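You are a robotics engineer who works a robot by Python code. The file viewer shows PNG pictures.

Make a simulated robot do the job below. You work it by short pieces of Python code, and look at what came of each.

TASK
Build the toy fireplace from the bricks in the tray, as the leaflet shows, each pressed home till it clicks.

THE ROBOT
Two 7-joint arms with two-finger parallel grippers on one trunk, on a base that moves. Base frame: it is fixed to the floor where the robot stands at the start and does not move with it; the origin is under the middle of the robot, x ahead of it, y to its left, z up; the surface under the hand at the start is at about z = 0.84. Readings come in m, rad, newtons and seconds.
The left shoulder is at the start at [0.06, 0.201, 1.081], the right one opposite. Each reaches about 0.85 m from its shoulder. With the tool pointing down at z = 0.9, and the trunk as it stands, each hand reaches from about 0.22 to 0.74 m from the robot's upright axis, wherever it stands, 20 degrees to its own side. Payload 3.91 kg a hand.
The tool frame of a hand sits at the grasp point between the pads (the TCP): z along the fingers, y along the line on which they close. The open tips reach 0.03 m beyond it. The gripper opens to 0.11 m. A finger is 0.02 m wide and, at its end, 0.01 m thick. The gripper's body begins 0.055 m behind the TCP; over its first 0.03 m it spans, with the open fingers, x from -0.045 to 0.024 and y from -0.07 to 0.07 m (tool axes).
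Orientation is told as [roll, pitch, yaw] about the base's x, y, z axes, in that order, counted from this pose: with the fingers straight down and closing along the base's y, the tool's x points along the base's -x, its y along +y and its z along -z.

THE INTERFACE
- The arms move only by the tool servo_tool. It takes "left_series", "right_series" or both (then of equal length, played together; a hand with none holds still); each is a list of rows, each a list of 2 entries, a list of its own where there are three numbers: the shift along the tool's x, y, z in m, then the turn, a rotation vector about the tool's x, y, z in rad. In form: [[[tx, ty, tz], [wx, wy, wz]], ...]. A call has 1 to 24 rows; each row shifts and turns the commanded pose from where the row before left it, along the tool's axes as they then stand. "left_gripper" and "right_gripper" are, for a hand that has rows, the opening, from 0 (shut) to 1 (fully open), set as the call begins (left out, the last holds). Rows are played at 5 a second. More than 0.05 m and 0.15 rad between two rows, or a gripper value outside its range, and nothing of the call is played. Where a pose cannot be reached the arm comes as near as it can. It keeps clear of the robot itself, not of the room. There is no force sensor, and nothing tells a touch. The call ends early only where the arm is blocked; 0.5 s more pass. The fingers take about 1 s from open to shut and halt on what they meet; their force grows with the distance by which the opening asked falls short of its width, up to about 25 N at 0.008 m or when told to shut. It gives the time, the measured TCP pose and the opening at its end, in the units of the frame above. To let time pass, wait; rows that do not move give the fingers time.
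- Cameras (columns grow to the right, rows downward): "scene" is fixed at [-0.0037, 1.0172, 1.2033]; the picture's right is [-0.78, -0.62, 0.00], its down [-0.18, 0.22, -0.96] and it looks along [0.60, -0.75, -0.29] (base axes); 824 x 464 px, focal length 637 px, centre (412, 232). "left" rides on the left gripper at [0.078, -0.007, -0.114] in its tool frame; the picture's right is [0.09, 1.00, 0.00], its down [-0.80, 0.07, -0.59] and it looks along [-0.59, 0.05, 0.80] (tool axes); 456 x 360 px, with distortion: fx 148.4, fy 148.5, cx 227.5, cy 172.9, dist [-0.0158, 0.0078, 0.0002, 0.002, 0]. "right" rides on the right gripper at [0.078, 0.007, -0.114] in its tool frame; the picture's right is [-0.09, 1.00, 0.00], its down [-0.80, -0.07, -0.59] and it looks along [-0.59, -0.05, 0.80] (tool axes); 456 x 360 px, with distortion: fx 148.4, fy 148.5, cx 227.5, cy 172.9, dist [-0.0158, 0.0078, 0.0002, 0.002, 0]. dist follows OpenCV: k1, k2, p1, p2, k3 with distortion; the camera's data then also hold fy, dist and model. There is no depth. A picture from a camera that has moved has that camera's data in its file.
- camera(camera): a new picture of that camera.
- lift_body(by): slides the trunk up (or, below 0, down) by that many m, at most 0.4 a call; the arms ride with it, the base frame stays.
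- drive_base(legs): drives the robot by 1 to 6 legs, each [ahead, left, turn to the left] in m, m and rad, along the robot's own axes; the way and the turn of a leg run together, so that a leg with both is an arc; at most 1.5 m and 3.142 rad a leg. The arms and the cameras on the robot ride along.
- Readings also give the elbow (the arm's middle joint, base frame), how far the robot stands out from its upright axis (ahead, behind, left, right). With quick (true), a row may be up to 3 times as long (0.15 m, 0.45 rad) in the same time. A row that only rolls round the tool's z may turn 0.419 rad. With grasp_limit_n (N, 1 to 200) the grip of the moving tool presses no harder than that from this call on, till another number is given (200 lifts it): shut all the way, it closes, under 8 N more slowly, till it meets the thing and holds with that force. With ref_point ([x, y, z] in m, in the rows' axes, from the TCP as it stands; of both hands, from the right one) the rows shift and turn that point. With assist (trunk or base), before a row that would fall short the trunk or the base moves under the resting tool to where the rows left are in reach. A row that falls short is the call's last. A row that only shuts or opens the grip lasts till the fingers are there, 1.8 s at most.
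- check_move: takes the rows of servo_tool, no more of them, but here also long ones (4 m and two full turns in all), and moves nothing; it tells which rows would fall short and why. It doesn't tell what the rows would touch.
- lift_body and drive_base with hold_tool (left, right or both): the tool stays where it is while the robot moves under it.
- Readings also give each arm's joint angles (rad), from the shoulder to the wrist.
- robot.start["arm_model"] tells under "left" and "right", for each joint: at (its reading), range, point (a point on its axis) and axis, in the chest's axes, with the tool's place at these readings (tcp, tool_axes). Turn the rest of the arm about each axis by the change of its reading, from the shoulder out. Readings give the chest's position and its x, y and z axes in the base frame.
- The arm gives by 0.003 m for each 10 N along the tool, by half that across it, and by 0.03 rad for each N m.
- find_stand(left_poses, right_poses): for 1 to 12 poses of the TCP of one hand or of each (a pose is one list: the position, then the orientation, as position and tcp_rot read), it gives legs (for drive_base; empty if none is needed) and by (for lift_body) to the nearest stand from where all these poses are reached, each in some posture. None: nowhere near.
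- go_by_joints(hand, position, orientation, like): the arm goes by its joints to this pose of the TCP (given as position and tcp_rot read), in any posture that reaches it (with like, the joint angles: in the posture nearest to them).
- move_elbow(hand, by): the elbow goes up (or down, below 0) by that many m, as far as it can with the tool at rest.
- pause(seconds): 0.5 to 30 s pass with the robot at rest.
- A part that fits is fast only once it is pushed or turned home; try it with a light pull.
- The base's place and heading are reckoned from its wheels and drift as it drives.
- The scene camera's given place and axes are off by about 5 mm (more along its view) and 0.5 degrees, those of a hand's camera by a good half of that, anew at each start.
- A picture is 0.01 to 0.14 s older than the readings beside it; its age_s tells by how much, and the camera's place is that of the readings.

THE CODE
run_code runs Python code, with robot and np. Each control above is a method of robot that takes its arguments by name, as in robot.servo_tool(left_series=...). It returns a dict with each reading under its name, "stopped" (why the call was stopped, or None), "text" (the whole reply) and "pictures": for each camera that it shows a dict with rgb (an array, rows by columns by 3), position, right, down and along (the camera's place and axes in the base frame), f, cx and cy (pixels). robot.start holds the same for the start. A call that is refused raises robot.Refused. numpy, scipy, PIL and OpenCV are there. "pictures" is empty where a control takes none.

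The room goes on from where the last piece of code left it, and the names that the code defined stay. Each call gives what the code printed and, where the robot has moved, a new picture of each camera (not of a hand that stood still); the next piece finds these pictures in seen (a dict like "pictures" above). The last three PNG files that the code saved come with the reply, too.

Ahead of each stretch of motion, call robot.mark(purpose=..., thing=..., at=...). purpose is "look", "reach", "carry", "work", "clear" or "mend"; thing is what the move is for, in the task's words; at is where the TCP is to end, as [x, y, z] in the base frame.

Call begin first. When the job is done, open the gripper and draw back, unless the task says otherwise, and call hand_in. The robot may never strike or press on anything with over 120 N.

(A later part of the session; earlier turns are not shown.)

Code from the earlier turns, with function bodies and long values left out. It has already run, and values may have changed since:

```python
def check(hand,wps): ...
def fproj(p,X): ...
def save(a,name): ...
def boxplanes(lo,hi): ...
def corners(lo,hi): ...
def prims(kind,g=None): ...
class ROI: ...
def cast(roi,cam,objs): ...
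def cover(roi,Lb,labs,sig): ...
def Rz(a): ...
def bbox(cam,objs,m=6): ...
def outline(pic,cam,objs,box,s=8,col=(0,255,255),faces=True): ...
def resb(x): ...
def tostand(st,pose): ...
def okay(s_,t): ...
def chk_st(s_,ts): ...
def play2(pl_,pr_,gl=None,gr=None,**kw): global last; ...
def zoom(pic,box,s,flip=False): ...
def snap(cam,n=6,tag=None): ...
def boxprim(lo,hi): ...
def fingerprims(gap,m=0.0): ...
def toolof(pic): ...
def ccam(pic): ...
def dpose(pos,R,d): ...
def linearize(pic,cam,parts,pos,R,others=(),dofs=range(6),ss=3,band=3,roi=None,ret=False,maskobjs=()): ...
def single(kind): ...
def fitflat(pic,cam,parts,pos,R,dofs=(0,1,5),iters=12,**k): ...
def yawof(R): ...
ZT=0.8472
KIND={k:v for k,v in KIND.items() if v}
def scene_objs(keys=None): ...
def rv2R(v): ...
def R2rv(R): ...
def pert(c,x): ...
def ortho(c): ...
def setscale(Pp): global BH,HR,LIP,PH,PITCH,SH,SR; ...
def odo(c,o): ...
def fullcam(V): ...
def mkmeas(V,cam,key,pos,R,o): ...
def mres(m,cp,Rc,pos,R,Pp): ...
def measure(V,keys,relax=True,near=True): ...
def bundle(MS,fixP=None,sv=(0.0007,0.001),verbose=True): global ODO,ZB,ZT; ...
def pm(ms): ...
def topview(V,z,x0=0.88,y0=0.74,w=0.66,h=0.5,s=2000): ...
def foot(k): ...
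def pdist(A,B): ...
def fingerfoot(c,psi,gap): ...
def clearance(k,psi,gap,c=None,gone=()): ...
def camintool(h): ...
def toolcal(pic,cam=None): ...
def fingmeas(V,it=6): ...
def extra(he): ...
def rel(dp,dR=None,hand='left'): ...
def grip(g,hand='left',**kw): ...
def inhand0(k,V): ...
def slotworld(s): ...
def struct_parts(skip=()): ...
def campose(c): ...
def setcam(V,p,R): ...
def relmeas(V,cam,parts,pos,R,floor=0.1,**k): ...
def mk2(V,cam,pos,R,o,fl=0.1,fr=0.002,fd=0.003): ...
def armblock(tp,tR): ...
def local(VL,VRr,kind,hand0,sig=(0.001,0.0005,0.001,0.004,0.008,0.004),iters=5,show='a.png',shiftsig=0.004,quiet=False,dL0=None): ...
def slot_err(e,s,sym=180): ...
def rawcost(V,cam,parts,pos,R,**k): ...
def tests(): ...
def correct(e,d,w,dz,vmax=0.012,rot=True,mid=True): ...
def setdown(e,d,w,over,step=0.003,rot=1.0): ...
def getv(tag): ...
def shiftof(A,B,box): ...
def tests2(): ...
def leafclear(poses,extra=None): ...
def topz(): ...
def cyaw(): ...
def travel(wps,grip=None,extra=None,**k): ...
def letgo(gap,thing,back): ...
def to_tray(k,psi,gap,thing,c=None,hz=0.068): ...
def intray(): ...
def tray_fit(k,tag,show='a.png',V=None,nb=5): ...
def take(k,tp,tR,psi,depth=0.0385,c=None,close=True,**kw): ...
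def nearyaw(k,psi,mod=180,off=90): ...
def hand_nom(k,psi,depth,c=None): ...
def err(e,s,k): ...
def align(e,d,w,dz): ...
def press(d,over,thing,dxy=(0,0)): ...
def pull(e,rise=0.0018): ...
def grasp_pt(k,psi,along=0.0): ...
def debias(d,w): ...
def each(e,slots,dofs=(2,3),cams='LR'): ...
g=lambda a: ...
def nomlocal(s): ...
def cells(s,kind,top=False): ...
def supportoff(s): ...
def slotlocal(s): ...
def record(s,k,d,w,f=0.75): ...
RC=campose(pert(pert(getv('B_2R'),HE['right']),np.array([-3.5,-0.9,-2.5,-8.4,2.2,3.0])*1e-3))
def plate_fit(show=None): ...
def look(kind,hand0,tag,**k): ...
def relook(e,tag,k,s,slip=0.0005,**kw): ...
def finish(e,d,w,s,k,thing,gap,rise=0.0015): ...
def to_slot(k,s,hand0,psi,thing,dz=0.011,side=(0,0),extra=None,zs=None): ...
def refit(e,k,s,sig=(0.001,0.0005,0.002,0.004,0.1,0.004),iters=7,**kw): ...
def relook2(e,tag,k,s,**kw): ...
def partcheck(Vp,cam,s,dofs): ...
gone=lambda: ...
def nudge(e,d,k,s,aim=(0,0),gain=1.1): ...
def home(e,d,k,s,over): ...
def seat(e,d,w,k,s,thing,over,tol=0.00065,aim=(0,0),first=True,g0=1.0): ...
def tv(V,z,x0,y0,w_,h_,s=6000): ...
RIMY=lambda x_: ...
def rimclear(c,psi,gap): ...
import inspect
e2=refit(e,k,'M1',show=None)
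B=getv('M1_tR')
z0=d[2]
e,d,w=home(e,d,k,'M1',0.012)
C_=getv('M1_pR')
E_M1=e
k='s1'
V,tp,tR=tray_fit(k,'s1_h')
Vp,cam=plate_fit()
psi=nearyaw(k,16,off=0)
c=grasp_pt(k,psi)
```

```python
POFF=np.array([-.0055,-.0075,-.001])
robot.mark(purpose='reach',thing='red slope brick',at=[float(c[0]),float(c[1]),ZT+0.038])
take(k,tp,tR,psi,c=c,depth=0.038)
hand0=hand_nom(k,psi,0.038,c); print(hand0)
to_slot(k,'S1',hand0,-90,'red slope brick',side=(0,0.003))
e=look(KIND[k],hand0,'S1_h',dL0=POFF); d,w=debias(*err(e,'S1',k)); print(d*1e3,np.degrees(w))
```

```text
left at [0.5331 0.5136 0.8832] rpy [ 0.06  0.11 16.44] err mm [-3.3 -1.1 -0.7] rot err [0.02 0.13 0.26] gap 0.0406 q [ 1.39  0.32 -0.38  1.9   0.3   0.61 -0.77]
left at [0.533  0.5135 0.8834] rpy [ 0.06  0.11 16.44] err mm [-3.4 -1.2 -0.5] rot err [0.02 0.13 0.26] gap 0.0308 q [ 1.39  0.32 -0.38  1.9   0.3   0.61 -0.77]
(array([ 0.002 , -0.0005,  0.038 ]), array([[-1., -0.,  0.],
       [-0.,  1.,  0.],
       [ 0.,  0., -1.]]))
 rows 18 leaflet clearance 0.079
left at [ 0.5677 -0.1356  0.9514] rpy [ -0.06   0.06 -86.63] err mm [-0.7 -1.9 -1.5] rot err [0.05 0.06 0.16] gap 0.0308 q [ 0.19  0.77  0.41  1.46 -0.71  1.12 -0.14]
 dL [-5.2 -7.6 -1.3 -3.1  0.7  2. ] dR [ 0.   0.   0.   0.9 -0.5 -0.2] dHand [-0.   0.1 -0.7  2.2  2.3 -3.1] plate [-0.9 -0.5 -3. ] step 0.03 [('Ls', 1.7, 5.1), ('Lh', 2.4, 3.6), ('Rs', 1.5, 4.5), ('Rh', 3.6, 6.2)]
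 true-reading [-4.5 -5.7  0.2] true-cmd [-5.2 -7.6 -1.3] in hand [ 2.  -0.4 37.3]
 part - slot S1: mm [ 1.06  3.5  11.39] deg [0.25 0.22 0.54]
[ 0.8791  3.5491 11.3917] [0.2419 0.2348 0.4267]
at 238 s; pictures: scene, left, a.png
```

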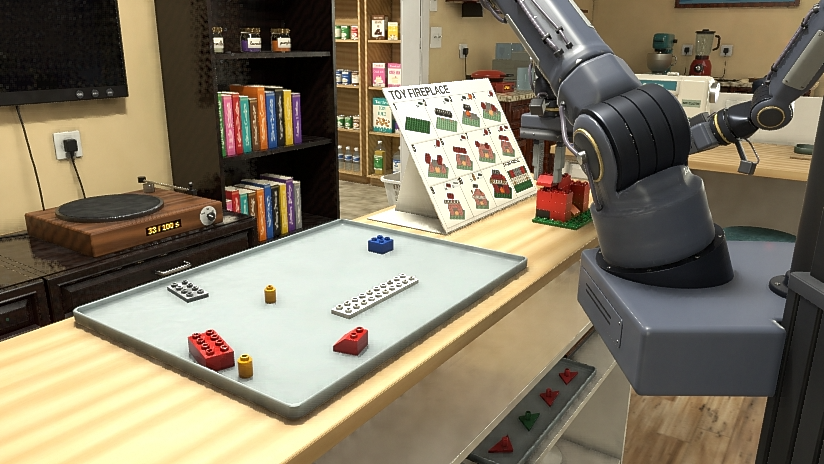

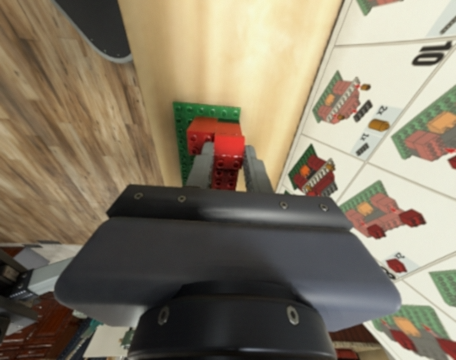

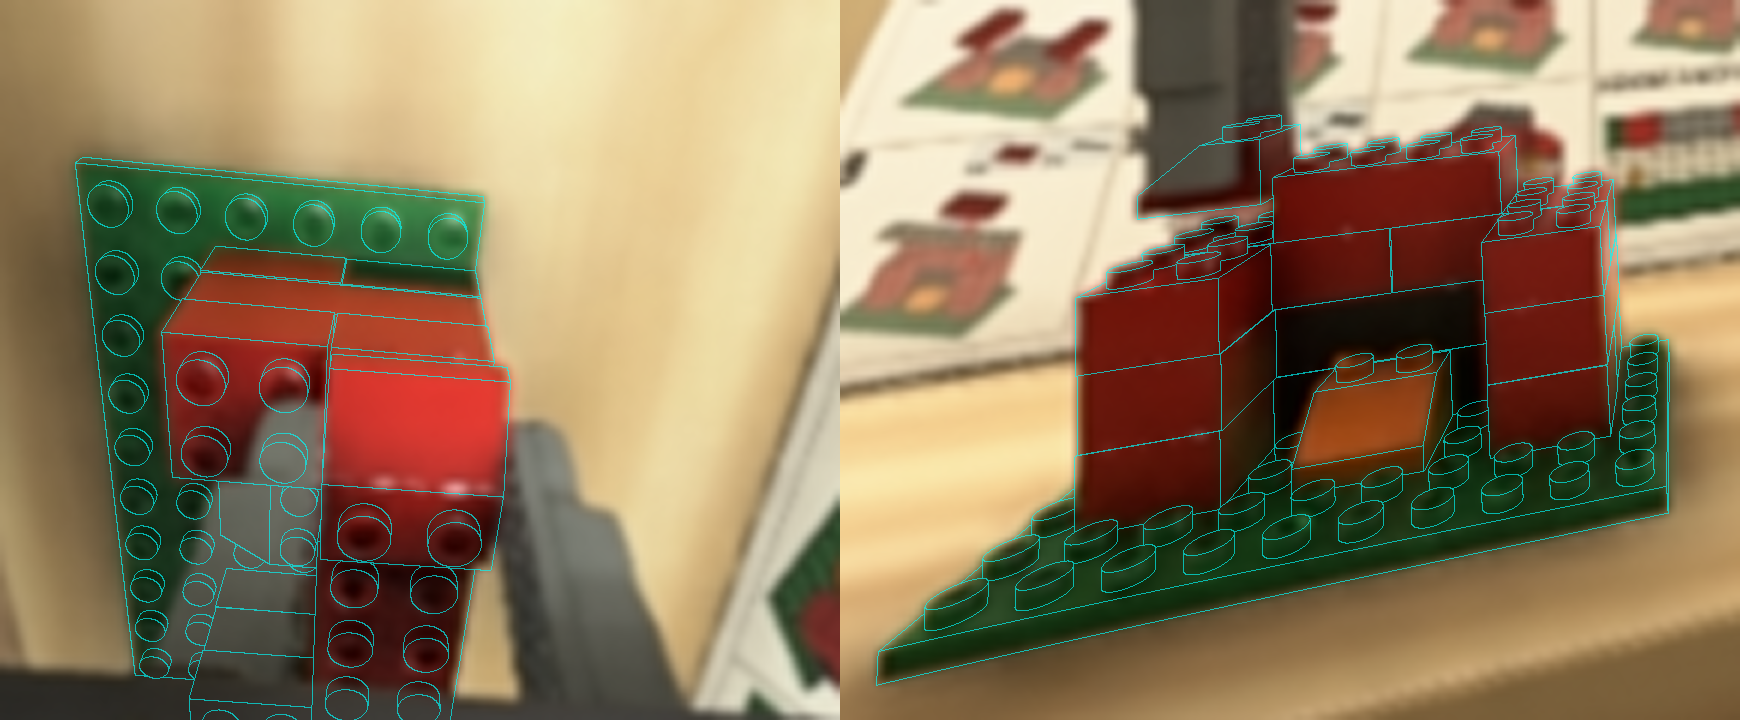

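```python
e,d,w,ok=seat(e,d,w,k,'S1','red slope brick',0.0105,aim=(0,0),g0=0.9); print(ok,d*1e3,np.degrees(w))
```

```text
left at [ 0.5665 -0.1396  0.9465] rpy [ -0.23   0.17 -87.03] err mm [-1.1 -2.7 -0.7] rot err [0.16 0.24 0.19] gap 0.0308 q [ 0.19  0.78  0.41  1.45 -0.71  1.12 -0.14]
 dL [-5.4 -7.6 -0.9 -0.5 -1.   0.7] dR [-0.1 -0.1 -0.   0.4 -0.3 -0.2] dHand [-0.   0.  -0.   1.8  9.8 -1.9] plate [-0.2 -0.1 -0.5] step 0.08 [('Ls', 0.6, 4.7), ('Lh', 3.6, 3.8), ('Rs', 0.2, 4.4), ('Rh', 3.0, 4.5)]
 true-reading [-4.4 -5.  -0.2] true-cmd [-5.4 -7.6 -0.9] in hand [ 1.9 -0.4 37.3]
 part - slot S1: mm [-0.    0.55  6.11] deg [0.93 0.28 0.01]
left at [ 0.567  -0.139   0.9441] rpy [ -0.23   0.06 -87.03] err mm [-0.6 -1.7  1.7] rot err [0.05 0.23 0.19] gap 0.0308 q [ 0.19  0.79  0.4   1.45 -0.72  1.11 -0.14]
 dL [-5.2 -8.   0.9 -1.7 -0.2  0.3] dR [ 0.1 -0.   0.  -0.2  0.   0.2] dHand [ 0.  -0.   0.   1.  10.7 -1.5] plate [0.  0.5 2.4] step 0.09 [('Ls', 0.4, 4.7), ('Lh', 5.5, 3.8), ('Rs', 0.2, 4.5), ('Rh', 1.2, 7.1)]
 true-reading [-4.7 -6.3 -0.7] true-cmd [-5.2 -8.   0.9] in hand [ 2.  -0.5 37.3]
 part - slot S1: mm [ 0.16 -0.84  3.14] deg [ 0.74  0.26 -0.07]
left at [ 0.5659 -0.1395  0.9402] rpy [  0.06  -0.11 -86.97] err mm [-1.7 -2.2  8.5] rot err [-0.11 -0.06  0.24] gap 0.0308 q [ 0.19  0.79  0.4   1.45 -0.72  1.1  -0.13]
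 dL [-5.6 -8.7  7.8 -1.2 -0.   1.2] dR [ 0.  -0.1 -0.1  0.  -0.1  0.4] dHand [-0.1 -0.  -0.7  0.   0.   0. ] plate [ 0.  -0.4 -2.2] step 0.06 [('Ls', 0.2, 5.0), ('Lh', 4.4, 3.7), ('Rs', 0.3, 4.2)]
 true-reading [-3.9 -6.6 -0.7] true-cmd [-5.6 -8.7  7.8] in hand [ 1.8 -0.5 36.6]
 part - slot S1: mm [-0.04 -1.25 -0.04] deg [ 0.05 -0.24 -0.1 ]
 sank 3.2 mm
True [ 0.0213 -1.2507 -0.0405] [ 0.0605 -0.2398 -0.2129]
at 241 s; pictures: scene, left, a.png
```

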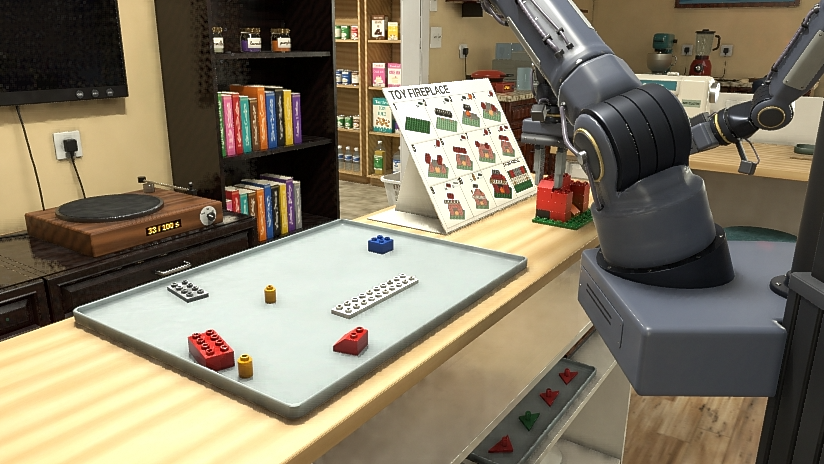

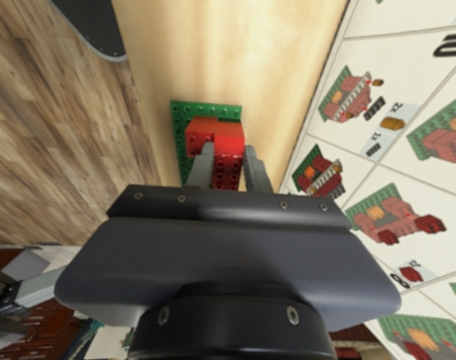

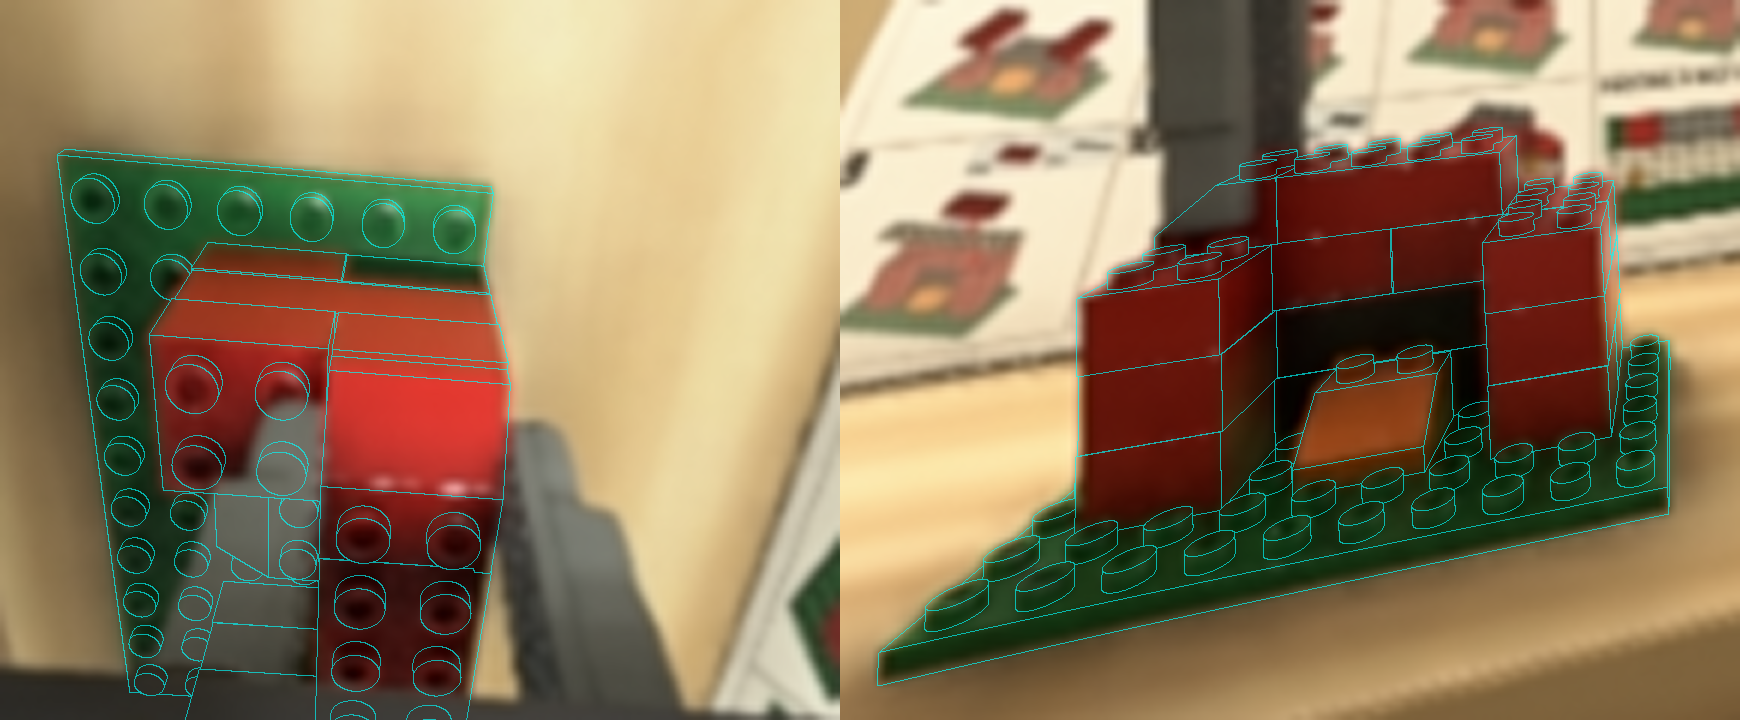

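```python
finish(e,d*[1,0.2,1],w,'S1',k,'red slope brick',0.0405,rise=0.002)
k='s2'; psi=nearyaw(k,19,off=0); c=grasp_pt(k,psi); print(psi,c,clearance(k,psi,0.0405,gone=gone()))
to_tray(k,psi,0.0405,'red slope brick',c=c+[0.001,0,0])
V,tp,tR=tray_fit(k,'s2_h'); Vp,cam=plate_fit(); partcheck(Vp,cam,'S1',(2,3)); save(g(zoom(Vp,(245,35,400,150),8,True)),'b.png')
psi=nearyaw(k,19,off=0); c=grasp_pt(k,psi); print(psi,c,clearance(k,psi,0.0405,gone=gone()))
```

```text
left at [ 0.5654 -0.1412  0.9429] rpy [ -0.11   0.17 -87.15] err mm [-2.2 -3.9 -0.8] rot err [0.17 0.12 0.07] gap 0.0308 q [ 0.18  0.79  0.4   1.45 -0.72  1.11 -0.13]
 PULL: hand rose 2.7 mm; plate rose 1.3 mm (right cam); plate moved against hand [ 0.01 -0.05 -0.19]
 as built S1 [ 0.52 -0.1   1.79]
left at [ 0.5662 -0.1399  0.9416] rpy [ -0.11  -0.06 -87.09] err mm [-1.4 -2.6  0.6] rot err [-0.06  0.11  0.13] gap 0.0408 q [ 0.19  0.79  0.4   1.46 -0.72  1.1  -0.13]
19.31213136891705 [0.4696 0.5338 0.8445] [('white', 47.8), ('y1', 85.5)]
 rows 18 leaflet clearance 0.086
left at [0.4709 0.5316 0.9146] rpy [ 0.06 -0.06 19.54] err mm [-2.5 -2.7 -0.1] rot err [ 0.07 -0.03  0.23] gap 0.0408 q [ 1.3   0.24 -0.68  1.99  0.44  0.67 -1.01]
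 dv [ 0.2 -0.   0.2 -0.7  2.2  2.1] s2 moved [ 0.3  0.  -3.7] [('s2', 1), ('white', 0)] true-cmd [-4.3 -2.6 -1.9]
 part in tool [ 0.4  0.9 68.3] yaw -160.9 tool [ 0.33  0.16 19.73]
 plate [ 0.5318 -0.1916  0.8396] 3.01 moved [-0.1  0.4  0. ] 6.1
 check S1 [0.   0.   1.11] [ 0.   -0.22 -0.  ] 7.8
19.100296690448374 [0.4699 0.5339 0.8445] [('white', 47.8), ('y1', 85.3)]
at 247 s; pictures: scene, left, a.png, b.png
```

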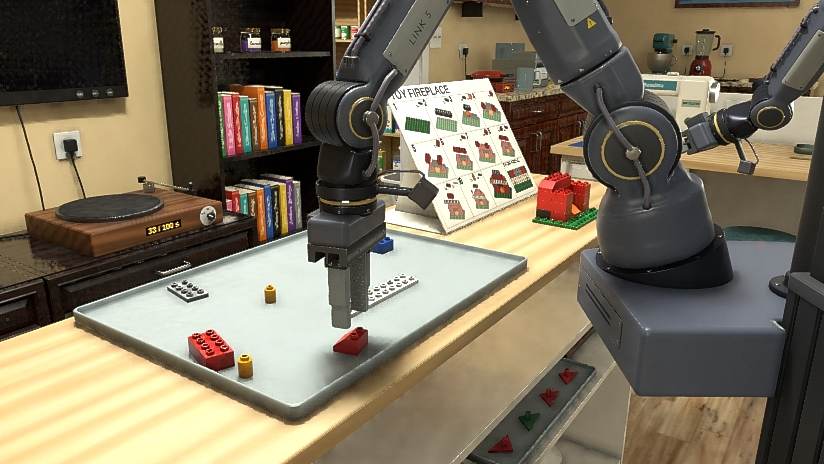

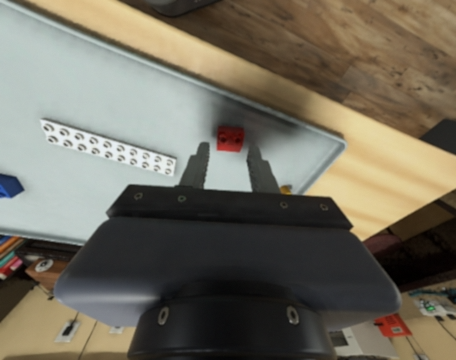

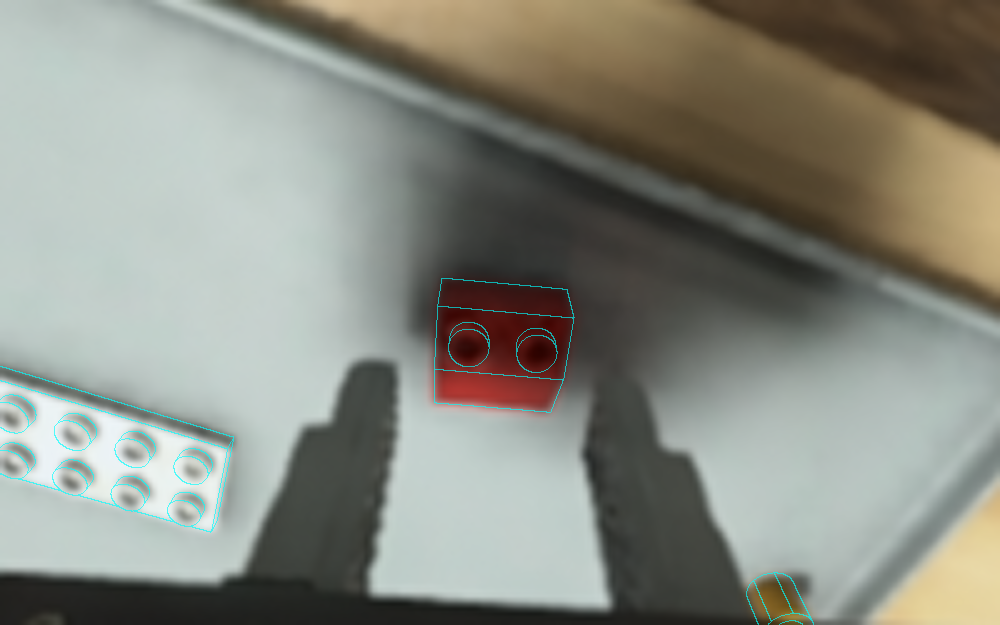

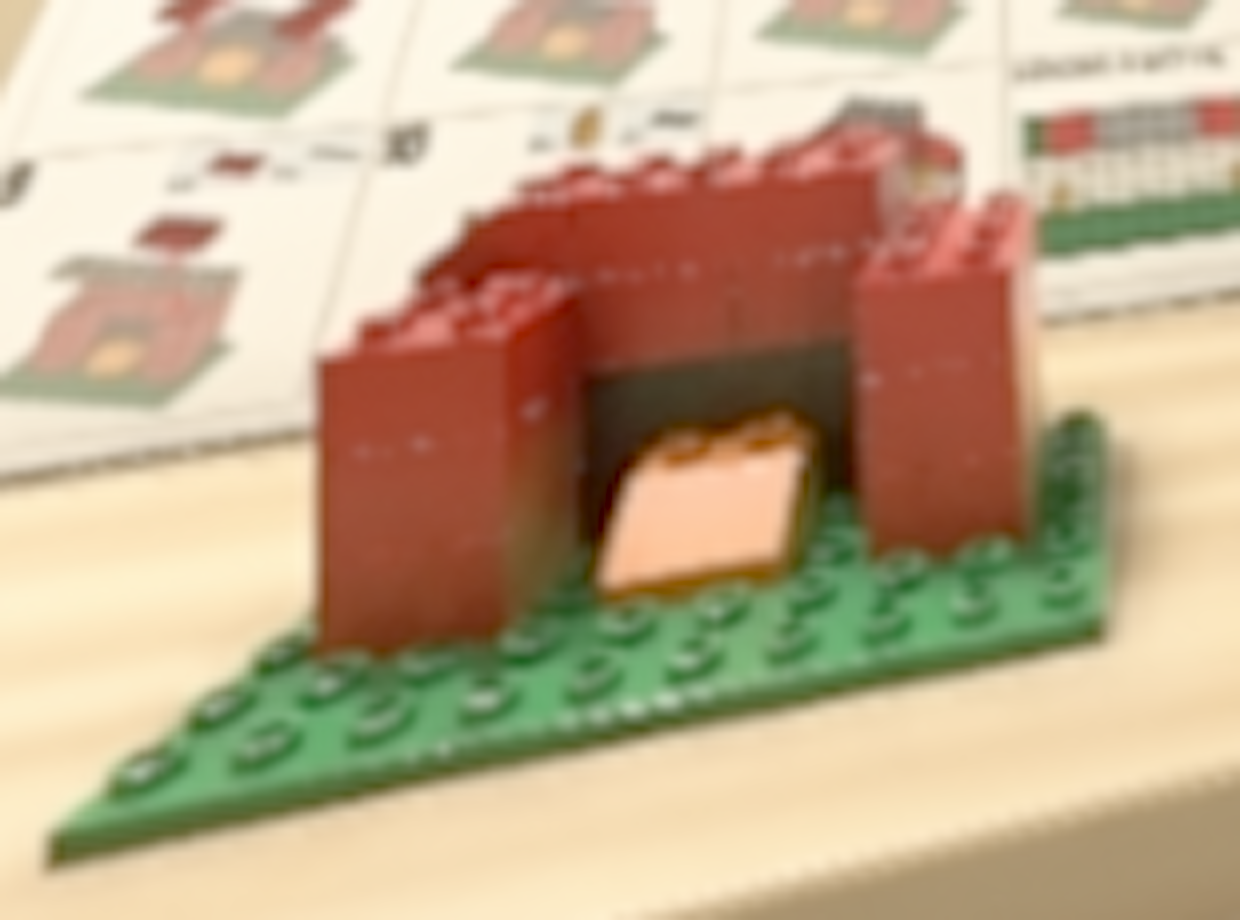

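```python
POFF=np.array([-.005,-.0078,-.001])
robot.mark(purpose='reach',thing='red slope brick',at=[float(c[0]),float(c[1]),ZT+0.038])
take(k,tp,tR,psi,c=c,depth=0.038)
hand0=hand_nom(k,psi,0.038,c); print(hand0)
to_slot(k,'S2',hand0,-90,'red slope brick',side=(0,-0.003))
e=look(KIND[k],hand0,'S2_h',dL0=POFF); d,w=debias(*err(e,'S2',k)); print(d*1e3,np.degrees(w))
```

```text
left at [0.4699 0.5329 0.8838] rpy [ 0.06  0.06 19.31] err mm [-4.2 -3.6 -1.1] rot err [0.04 0.07 0.62] gap 0.0408 q [ 1.36  0.33 -0.62  1.99  0.55  0.61 -1.11]
left at [0.4699 0.533  0.8842] rpy [ 0.06  0.11 19.19] err mm [-4.2 -3.5 -0.7] rot err [0.02 0.13 0.51] gap 0.0304 q [ 1.36  0.33 -0.62  1.99  0.55  0.61 -1.11]
(array([ 0.002 , -0.0005,  0.038 ]), array([[ 1., -0.,  0.],
       [-0., -1.,  0.],
       [ 0.,  0., -1.]]))
 rows 21 leaflet clearance 0.081
left at [ 0.5707 -0.2386  0.9533] rpy [ -0.06   0.   -86.57] err mm [-1.5 -4.1  0.4] rot err [-0.    0.06  0.4 ] gap 0.0304 q [ 0.04  1.03  0.42  1.01 -0.73  1.31 -0.16]
 dL [-5.1 -7.9 -0.4  3.5  1.1  1.1] dR [ 0.  -0.   0.   1.2 -0.4 -0.2] dHand [ 0.1 -0.2 -0.9  1.9 -5.4 -0.2] plate [-0.3  0.  -0.4] step 0.13 [('Ls', 1.4, 7.9), ('Lh', 2.2, 5.1), ('Rs', 1.4, 5.1), ('Rh', 1.3, 13.5)]
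 true-reading [-3.6 -3.8 -0.8] true-cmd [-5.1 -7.9 -0.4] in hand [ 2.1 -0.7 37.1]
 part - slot S2: mm [-0.16 -2.76 12.43] deg [0.09 0.21 0.48]
[-0.0113 -2.7625 12.4309] [0.0794 0.2161 0.3669]
at 254 s; pictures: scene, left, a.png
```

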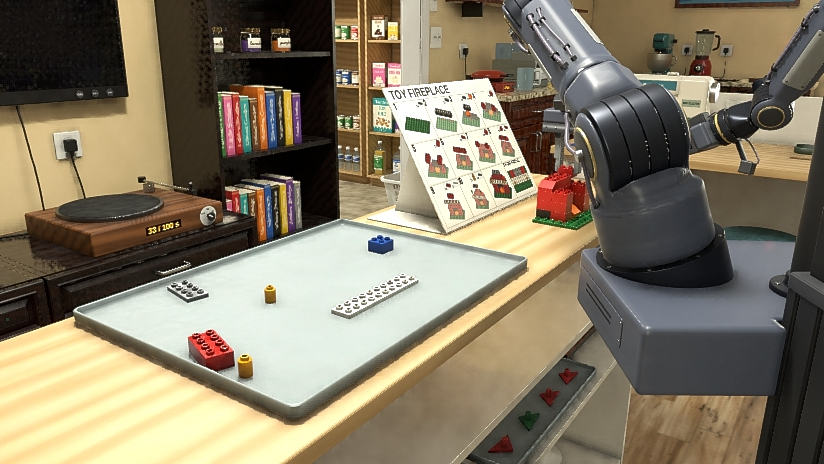

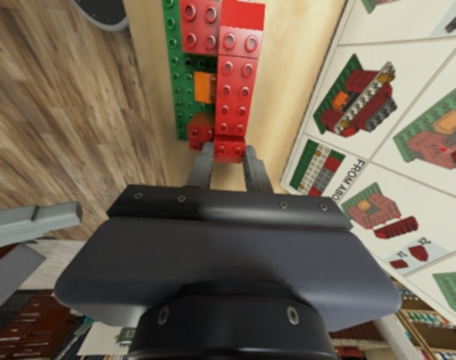

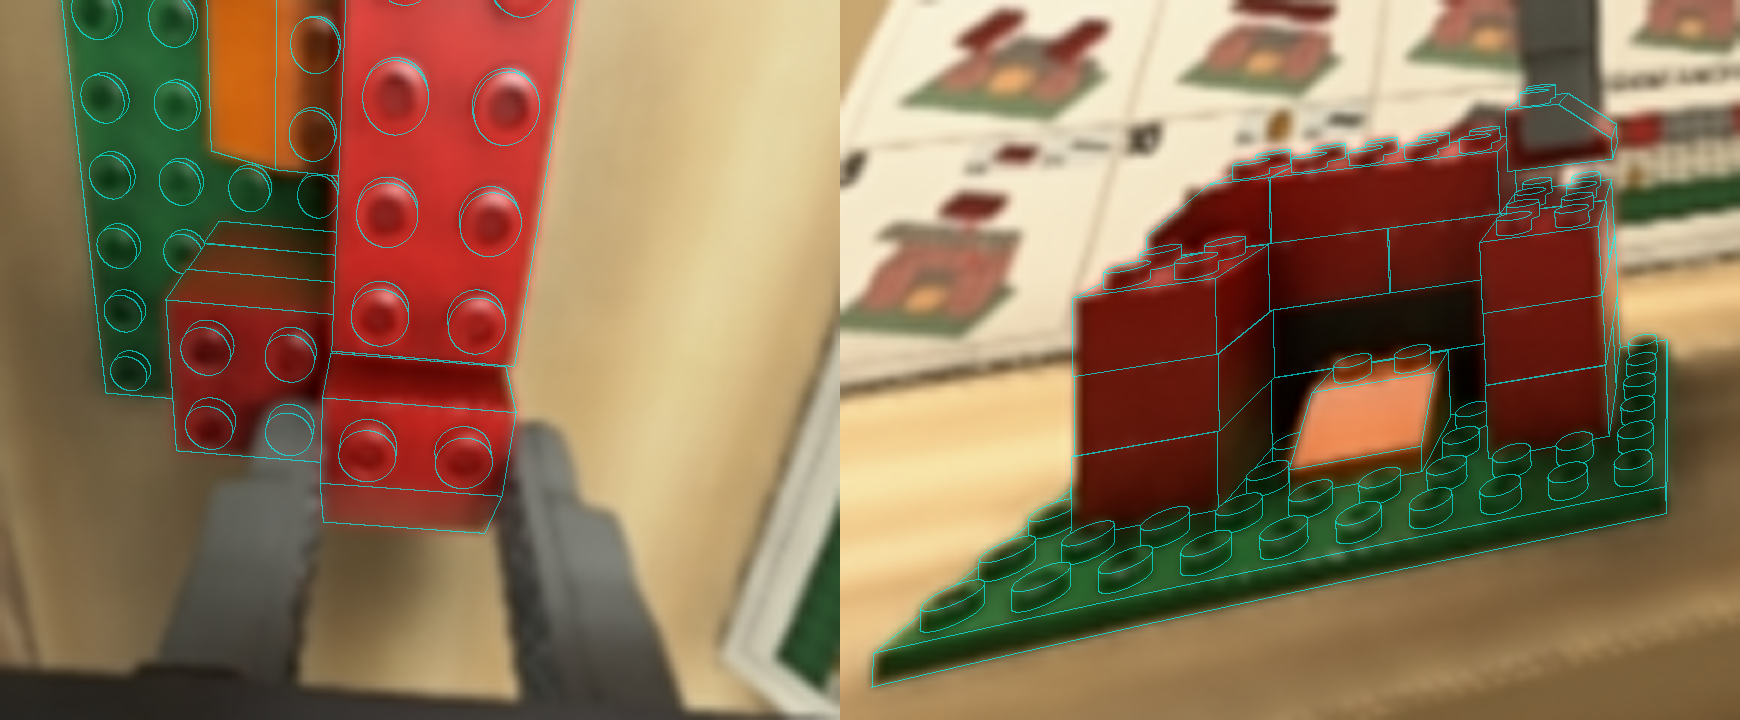

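```python
e,d,w,ok=seat(e,d,w,k,'S2','red slope brick',0.0105,aim=(0,-0.0001),g0=0.9); print(ok,d*1e3,np.degrees(w))
```

```text
left at [ 0.5719 -0.2346  0.9477] rpy [ -0.23   0.   -87.09] err mm [-0.3 -2.4  1.5] rot err [-0.01  0.23  0.25] gap 0.0304 q [ 0.05  1.04  0.45  1.02 -0.76  1.3  -0.16]
 dL [-4.2 -7.4  0.   5.3 -1.   1.9] dR [ 0.1 -0.   0.   1.  -0.3 -0.2] dHand [-0.2  0.1  0.1  1.5  6.  -1.2] plate [ 0.1  0.1 -1.9] step 0.15 [('Ls', 2.3, 8.9), ('Lh', 3.2, 5.1), ('Rs', 1.3, 5.0), ('Rh', 1.6, 6.3)]
 true-reading [-3.9 -5.  -1.4] true-cmd [-4.2 -7.4  0. ] in hand [ 1.9 -0.6 37.2]
 part - slot S2: mm [ 1.04 -0.08  6.13] deg [0.86 0.16 0.16]
left at [ 0.5693 -0.2345  0.945 ] rpy [ -0.11  -0.11 -87.09] err mm [-2.2 -2.3  3.6] rot err [-0.12  0.11  0.25] gap 0.0304 q [ 0.06  1.04  0.44  1.03 -0.76  1.29 -0.15]
 dL [-5.3 -7.8  2.4  3.8  0.5  0.7] dR [ 0.  -0.1 -0.   1.  -0.2  0.1] dHand [-0.   0.1  0.1  0.3 -0.1 -0.6] plate [-0.7 -0.   0.2] step 0.09 [('Ls', 1.3, 7.5), ('Lh', 1.1, 5.1), ('Rs', 0.6, 5.0), ('Rh', 2.2, 6.5)]
 true-reading [-3.1 -5.5 -1.3] true-cmd [-5.3 -7.8  2.4] in hand [ 1.9 -0.5 37.3]
 part - slot S2: mm [-0.   -0.59  3.51] deg [0.28 0.09 0.03]
left at [ 0.5727 -0.2346  0.9405] rpy [  0.11  -0.17 -87.09] err mm [ 1.2 -2.4  8.8] rot err [-0.17 -0.12  0.25] gap 0.0304 q [ 0.06  1.05  0.44  1.03 -0.76  1.28 -0.15]
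 dL [-3.9 -7.8  7.4 -1.6  6.8 -0.7] dR [0.  0.  0.1 0.5 0.1 0. ] dHand [ 0.2  0.3 -0.4 -0.  -0.   0. ] plate [ 0.6 -0.   1.4] step 0.71 [('Ls', 2.9, 11.8), ('Lh', 1.4, 5.9), ('Rs', 0.6, 5.0)]
 true-reading [-5.1 -5.4 -1.4] true-cmd [-3.9 -7.8  7.4] in hand [ 2.2 -0.2 36.9]
 part - slot S2: mm [ 0.89 -0.61 -0.71] deg [ 0.04  0.32 -0.07]
 sank 4.2 mm
True [ 0.9203 -0.5588 -0.7117] [ 0.0229  0.3236 -0.1843]
at 257 s; pictures: scene, left, a.png
```

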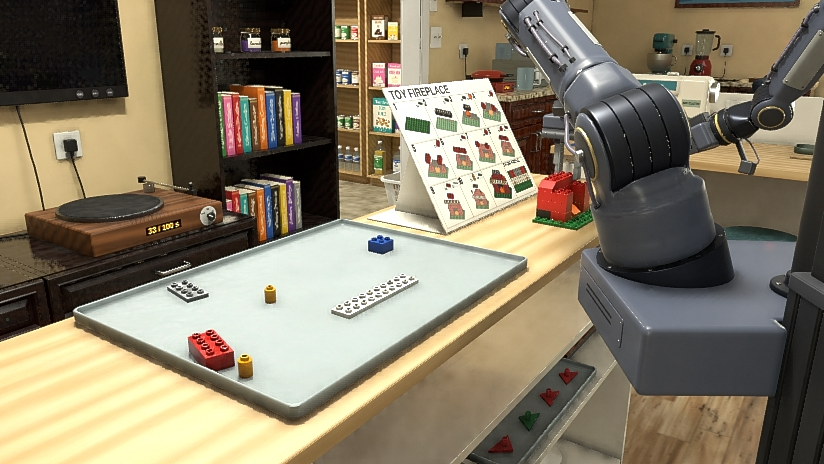

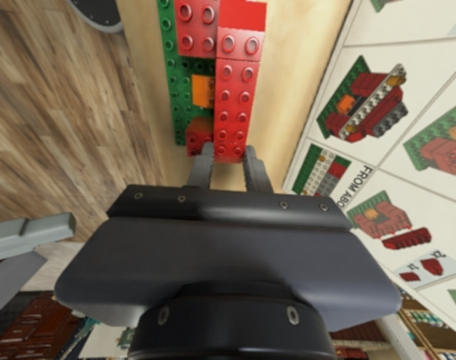

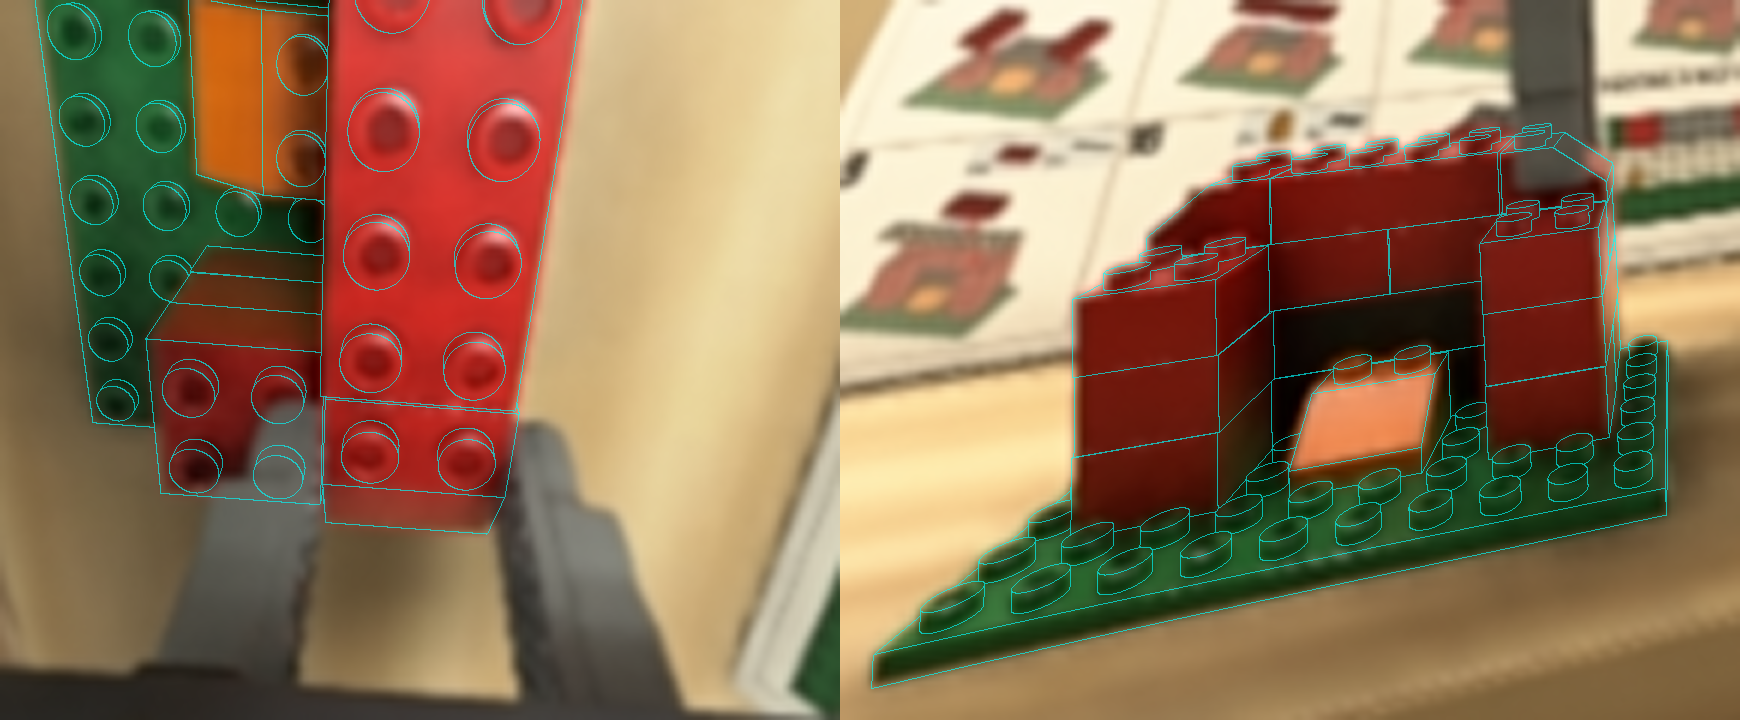

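```python
print(e.keys()); print(RC)
from PIL import Image, ImageDraw
def tipdraw(e_,gap,box,s=16,zs=(0.026,0.028,0.030)):
    V=e_['VR']; cam=e_.get('camR') or setcam(V,*RC)
    im=Image.fromarray(g(zoom(V,box,s)).astype(np.uint8)); dr=ImageDraw.Draw(im)
    for z,col in zip(zs,[(255,255,0),(0,255,255),(0,255,0)]):
        for sg in (-1,1):
            y0=sg*gap/2;y1=sg*(gap/2+0.01)
            P=np.array([[-0.008,y0,z],[0.012,y0,z],[0.012,y1,z],[-0.008,y1,z],[-0.008,y0,z]])@e_['tR'].T+e_['tp']
            uv=np.array([fproj(cam,p_) for p_ in P]).reshape(-1,2)
            dr.line([((u-box[0]+0.5)*s,(v-box[1]+0.5)*s) for u,v in uv],fill=col,width=1)
    return np.array(im)[::-1,::-1]
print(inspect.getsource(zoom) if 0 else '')
try:
    save(tipdraw(E_M1,0.0316,(285,105,335,140),20),'a.png')
    save(tipdraw(e,0.0316,(245,105,295,140),20),'b.png')
except Exception as ex:
    import traceback; traceback.print_exc()
```

```text
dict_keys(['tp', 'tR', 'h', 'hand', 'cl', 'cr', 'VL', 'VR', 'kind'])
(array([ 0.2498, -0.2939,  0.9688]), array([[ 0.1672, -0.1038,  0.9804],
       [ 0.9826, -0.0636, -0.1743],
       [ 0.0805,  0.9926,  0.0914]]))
at 257 s; pictures: a.png, b.png
```

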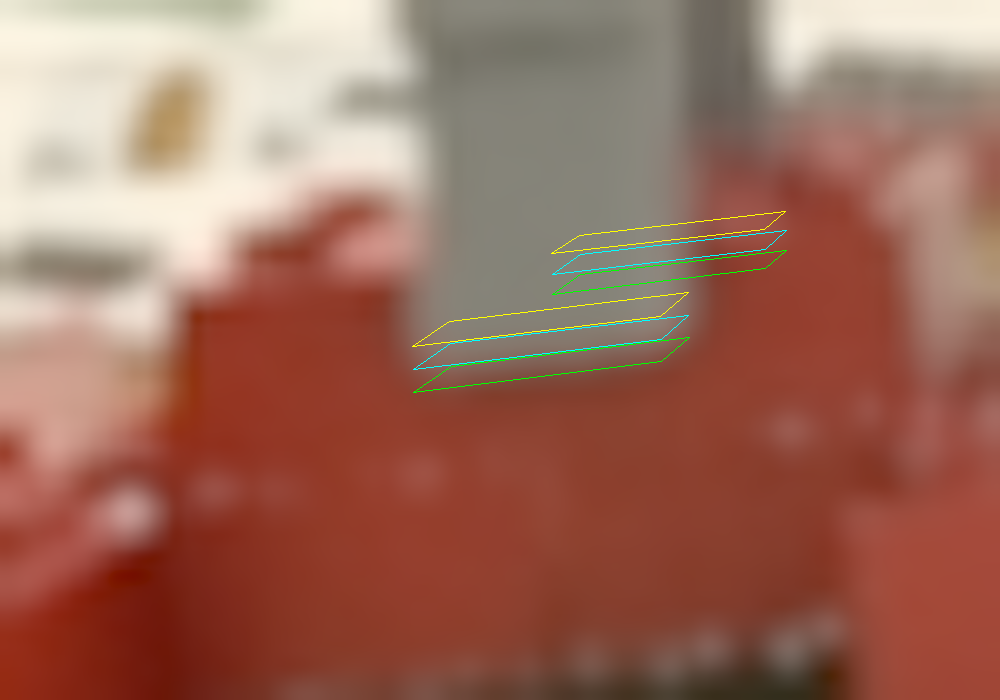

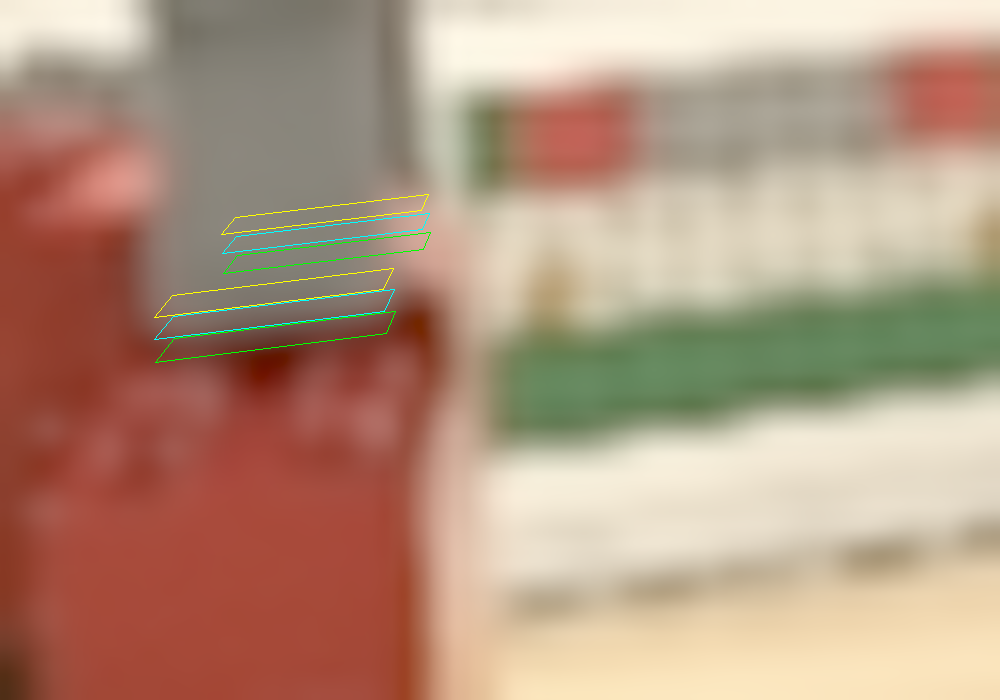

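```python
E_S2=e
save(g(zoom(e['VL'],(200,0,280,170),6)),'c.png')
finish(e,d*[0.3,0.5,1],w,'S2',k,'red slope brick',0.0395,rise=0.002)
k='r24f'; psi=nearyaw(k,-15.6); c=grasp_pt(k,psi); print(psi,c,clearance(k,psi,0.0395,gone=gone()),rimclear(c,psi,0.0395))
to_tray(k,psi,0.0395,'red 2x4 brick',c=c+[0.0005,0,0])
V,tp,tR=tray_fit(k,'r24f_h'); Vp,cam=plate_fit(); partcheck(Vp,cam,'S2',(2,3)); save(g(zoom(Vp,(245,35,400,150),8,True)),'b.png')
psi=nearyaw(k,psi); c=grasp_pt(k,psi); print(psi,c,clearance(k,psi,0.0395,gone=gone()),rimclear(c,psi,0.0395))
```

```text
left at [ 0.5708 -0.2342  0.9434] rpy [  0.    -0.17 -87.09] err mm [-0.7 -2.   0.1] rot err [-0.17 -0.01  0.25] gap 0.0304 q [ 0.06  1.04  0.44  1.04 -0.76  1.28 -0.15]
 PULL: hand rose 2.9 mm; plate rose 1.2 mm (right cam); plate moved against hand [ 0.01  0.02 -0.42]
 as built S2 [ 0.84 -0.36 -1.97]
left at [ 0.5696 -0.2356  0.9406] rpy [  0.    -0.06 -87.09] err mm [-1.9 -3.4  0.2] rot err [-0.06 -0.    0.25] gap 0.0398 q [ 0.06  1.04  0.44  1.04 -0.76  1.28 -0.15]
-15.763140160744882 [0.5727 0.6541 0.8445] [('y1', 37.2), ('y2', 129.0)] -3.9
 rows 23 leaflet clearance 0.067
left at [0.5697 0.6523 0.9186] rpy [ -0.11   0.   -15.3 ] err mm [-6.3 -2.3  3.9] rot err [-0.11  0.03  0.47] gap 0.0398 q [ 1.69  0.53 -0.26  1.34  0.29  0.98 -1.4 ]
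 dv [-0.7 -0.3 -1.3  0.3  1.9  2.3] r24f moved [ 0.4 -0.4 -3.1] [('r24f', 0), ('y1', 0), ('white', 0)] true-cmd [-5.9 -1.9  2.1]
 part in tool [-0.8  1.3 72.3] yaw 74.1 tool [  0.04   0.16 -15.19]
 plate [ 0.5311 -0.1909  0.8396] 3.1 moved [-0.4  0.5  0. ] 5.7
 check S2 [ 0.   -0.    0.54] [ 0.   0.8 -0. ] 6.5
-15.939087779094791 [0.5731 0.6537 0.8445] [('y1', 37.5), ('y2', 128.6)] -3.5
at 265 s; pictures: scene, left, c.png, a.png, b.png
```

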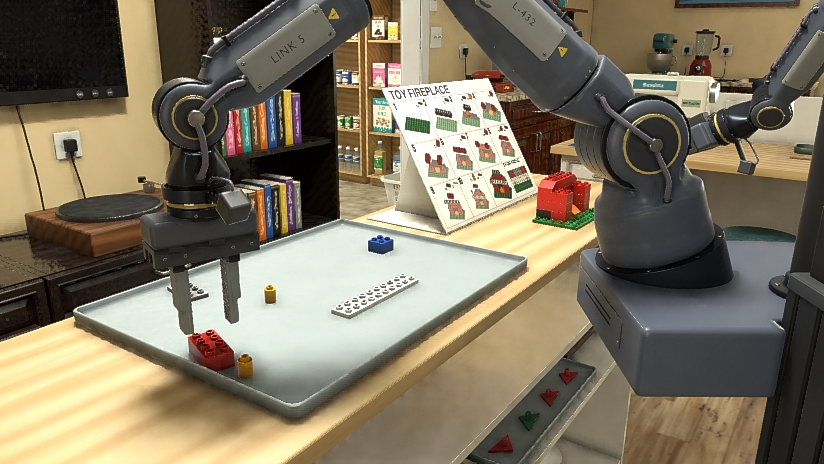

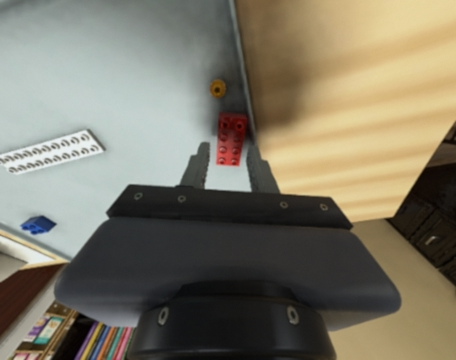

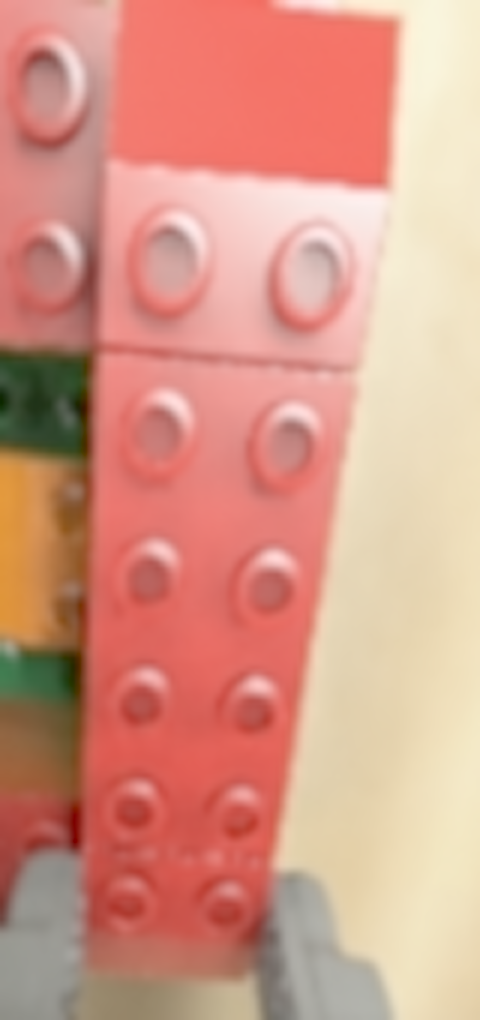

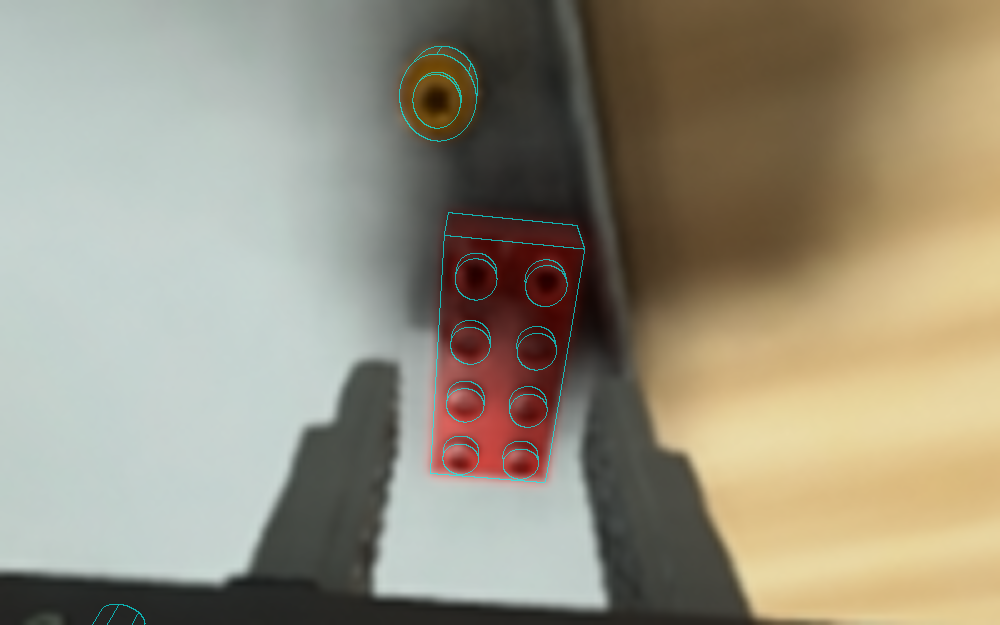

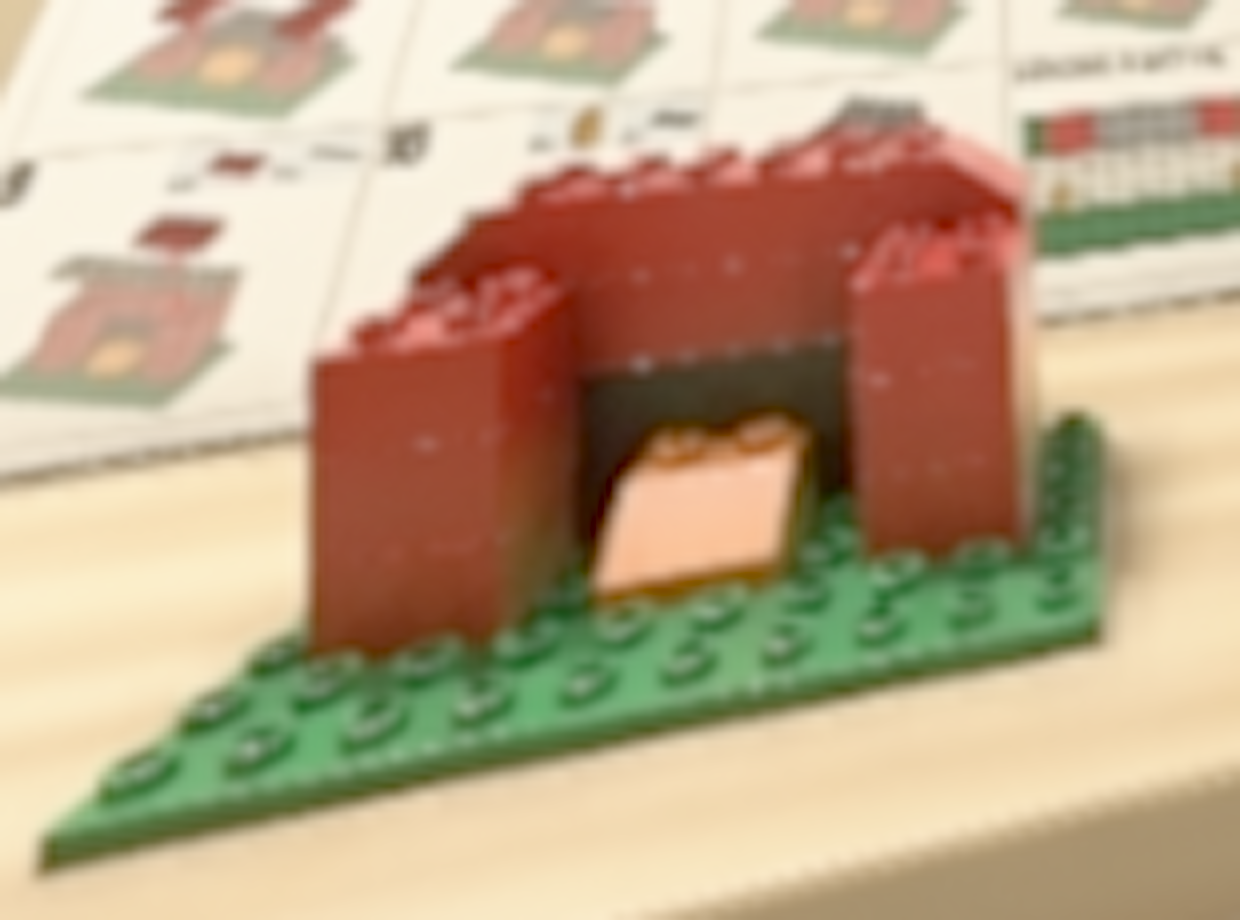

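```python
robot.mark(purpose='reach',thing='red 2x4 brick',at=[float(c[0]),float(c[1]),ZT+0.0428])
take(k,tp,tR,psi,c=c,depth=0.0428,close=False)
V,tp,tR=tray_fit(k,'r24f_g')
```

```text
left at [0.573  0.6526 0.8886] rpy [  0.     0.11 -16.04] err mm [-6.  -3.1  2.9] rot err [0.03 0.11 0.47] gap 0.0397 q [ 1.69  0.58 -0.25  1.33  0.3   0.92 -1.41]
 dv [-0.9  0.6 -0.5  0.9  0.3  0. ] r24f moved [-0.2  0.1  5.6] [('r24f', 0), ('y1', 1), ('white', 0)] true-cmd [-5.8 -2.8  1.5]
 part in tool [ 2.4  0.3 42.7] yaw 74.4 tool [  0.01   0.35 -16.  ]
at 266 s; pictures: scene, left, a.png
```

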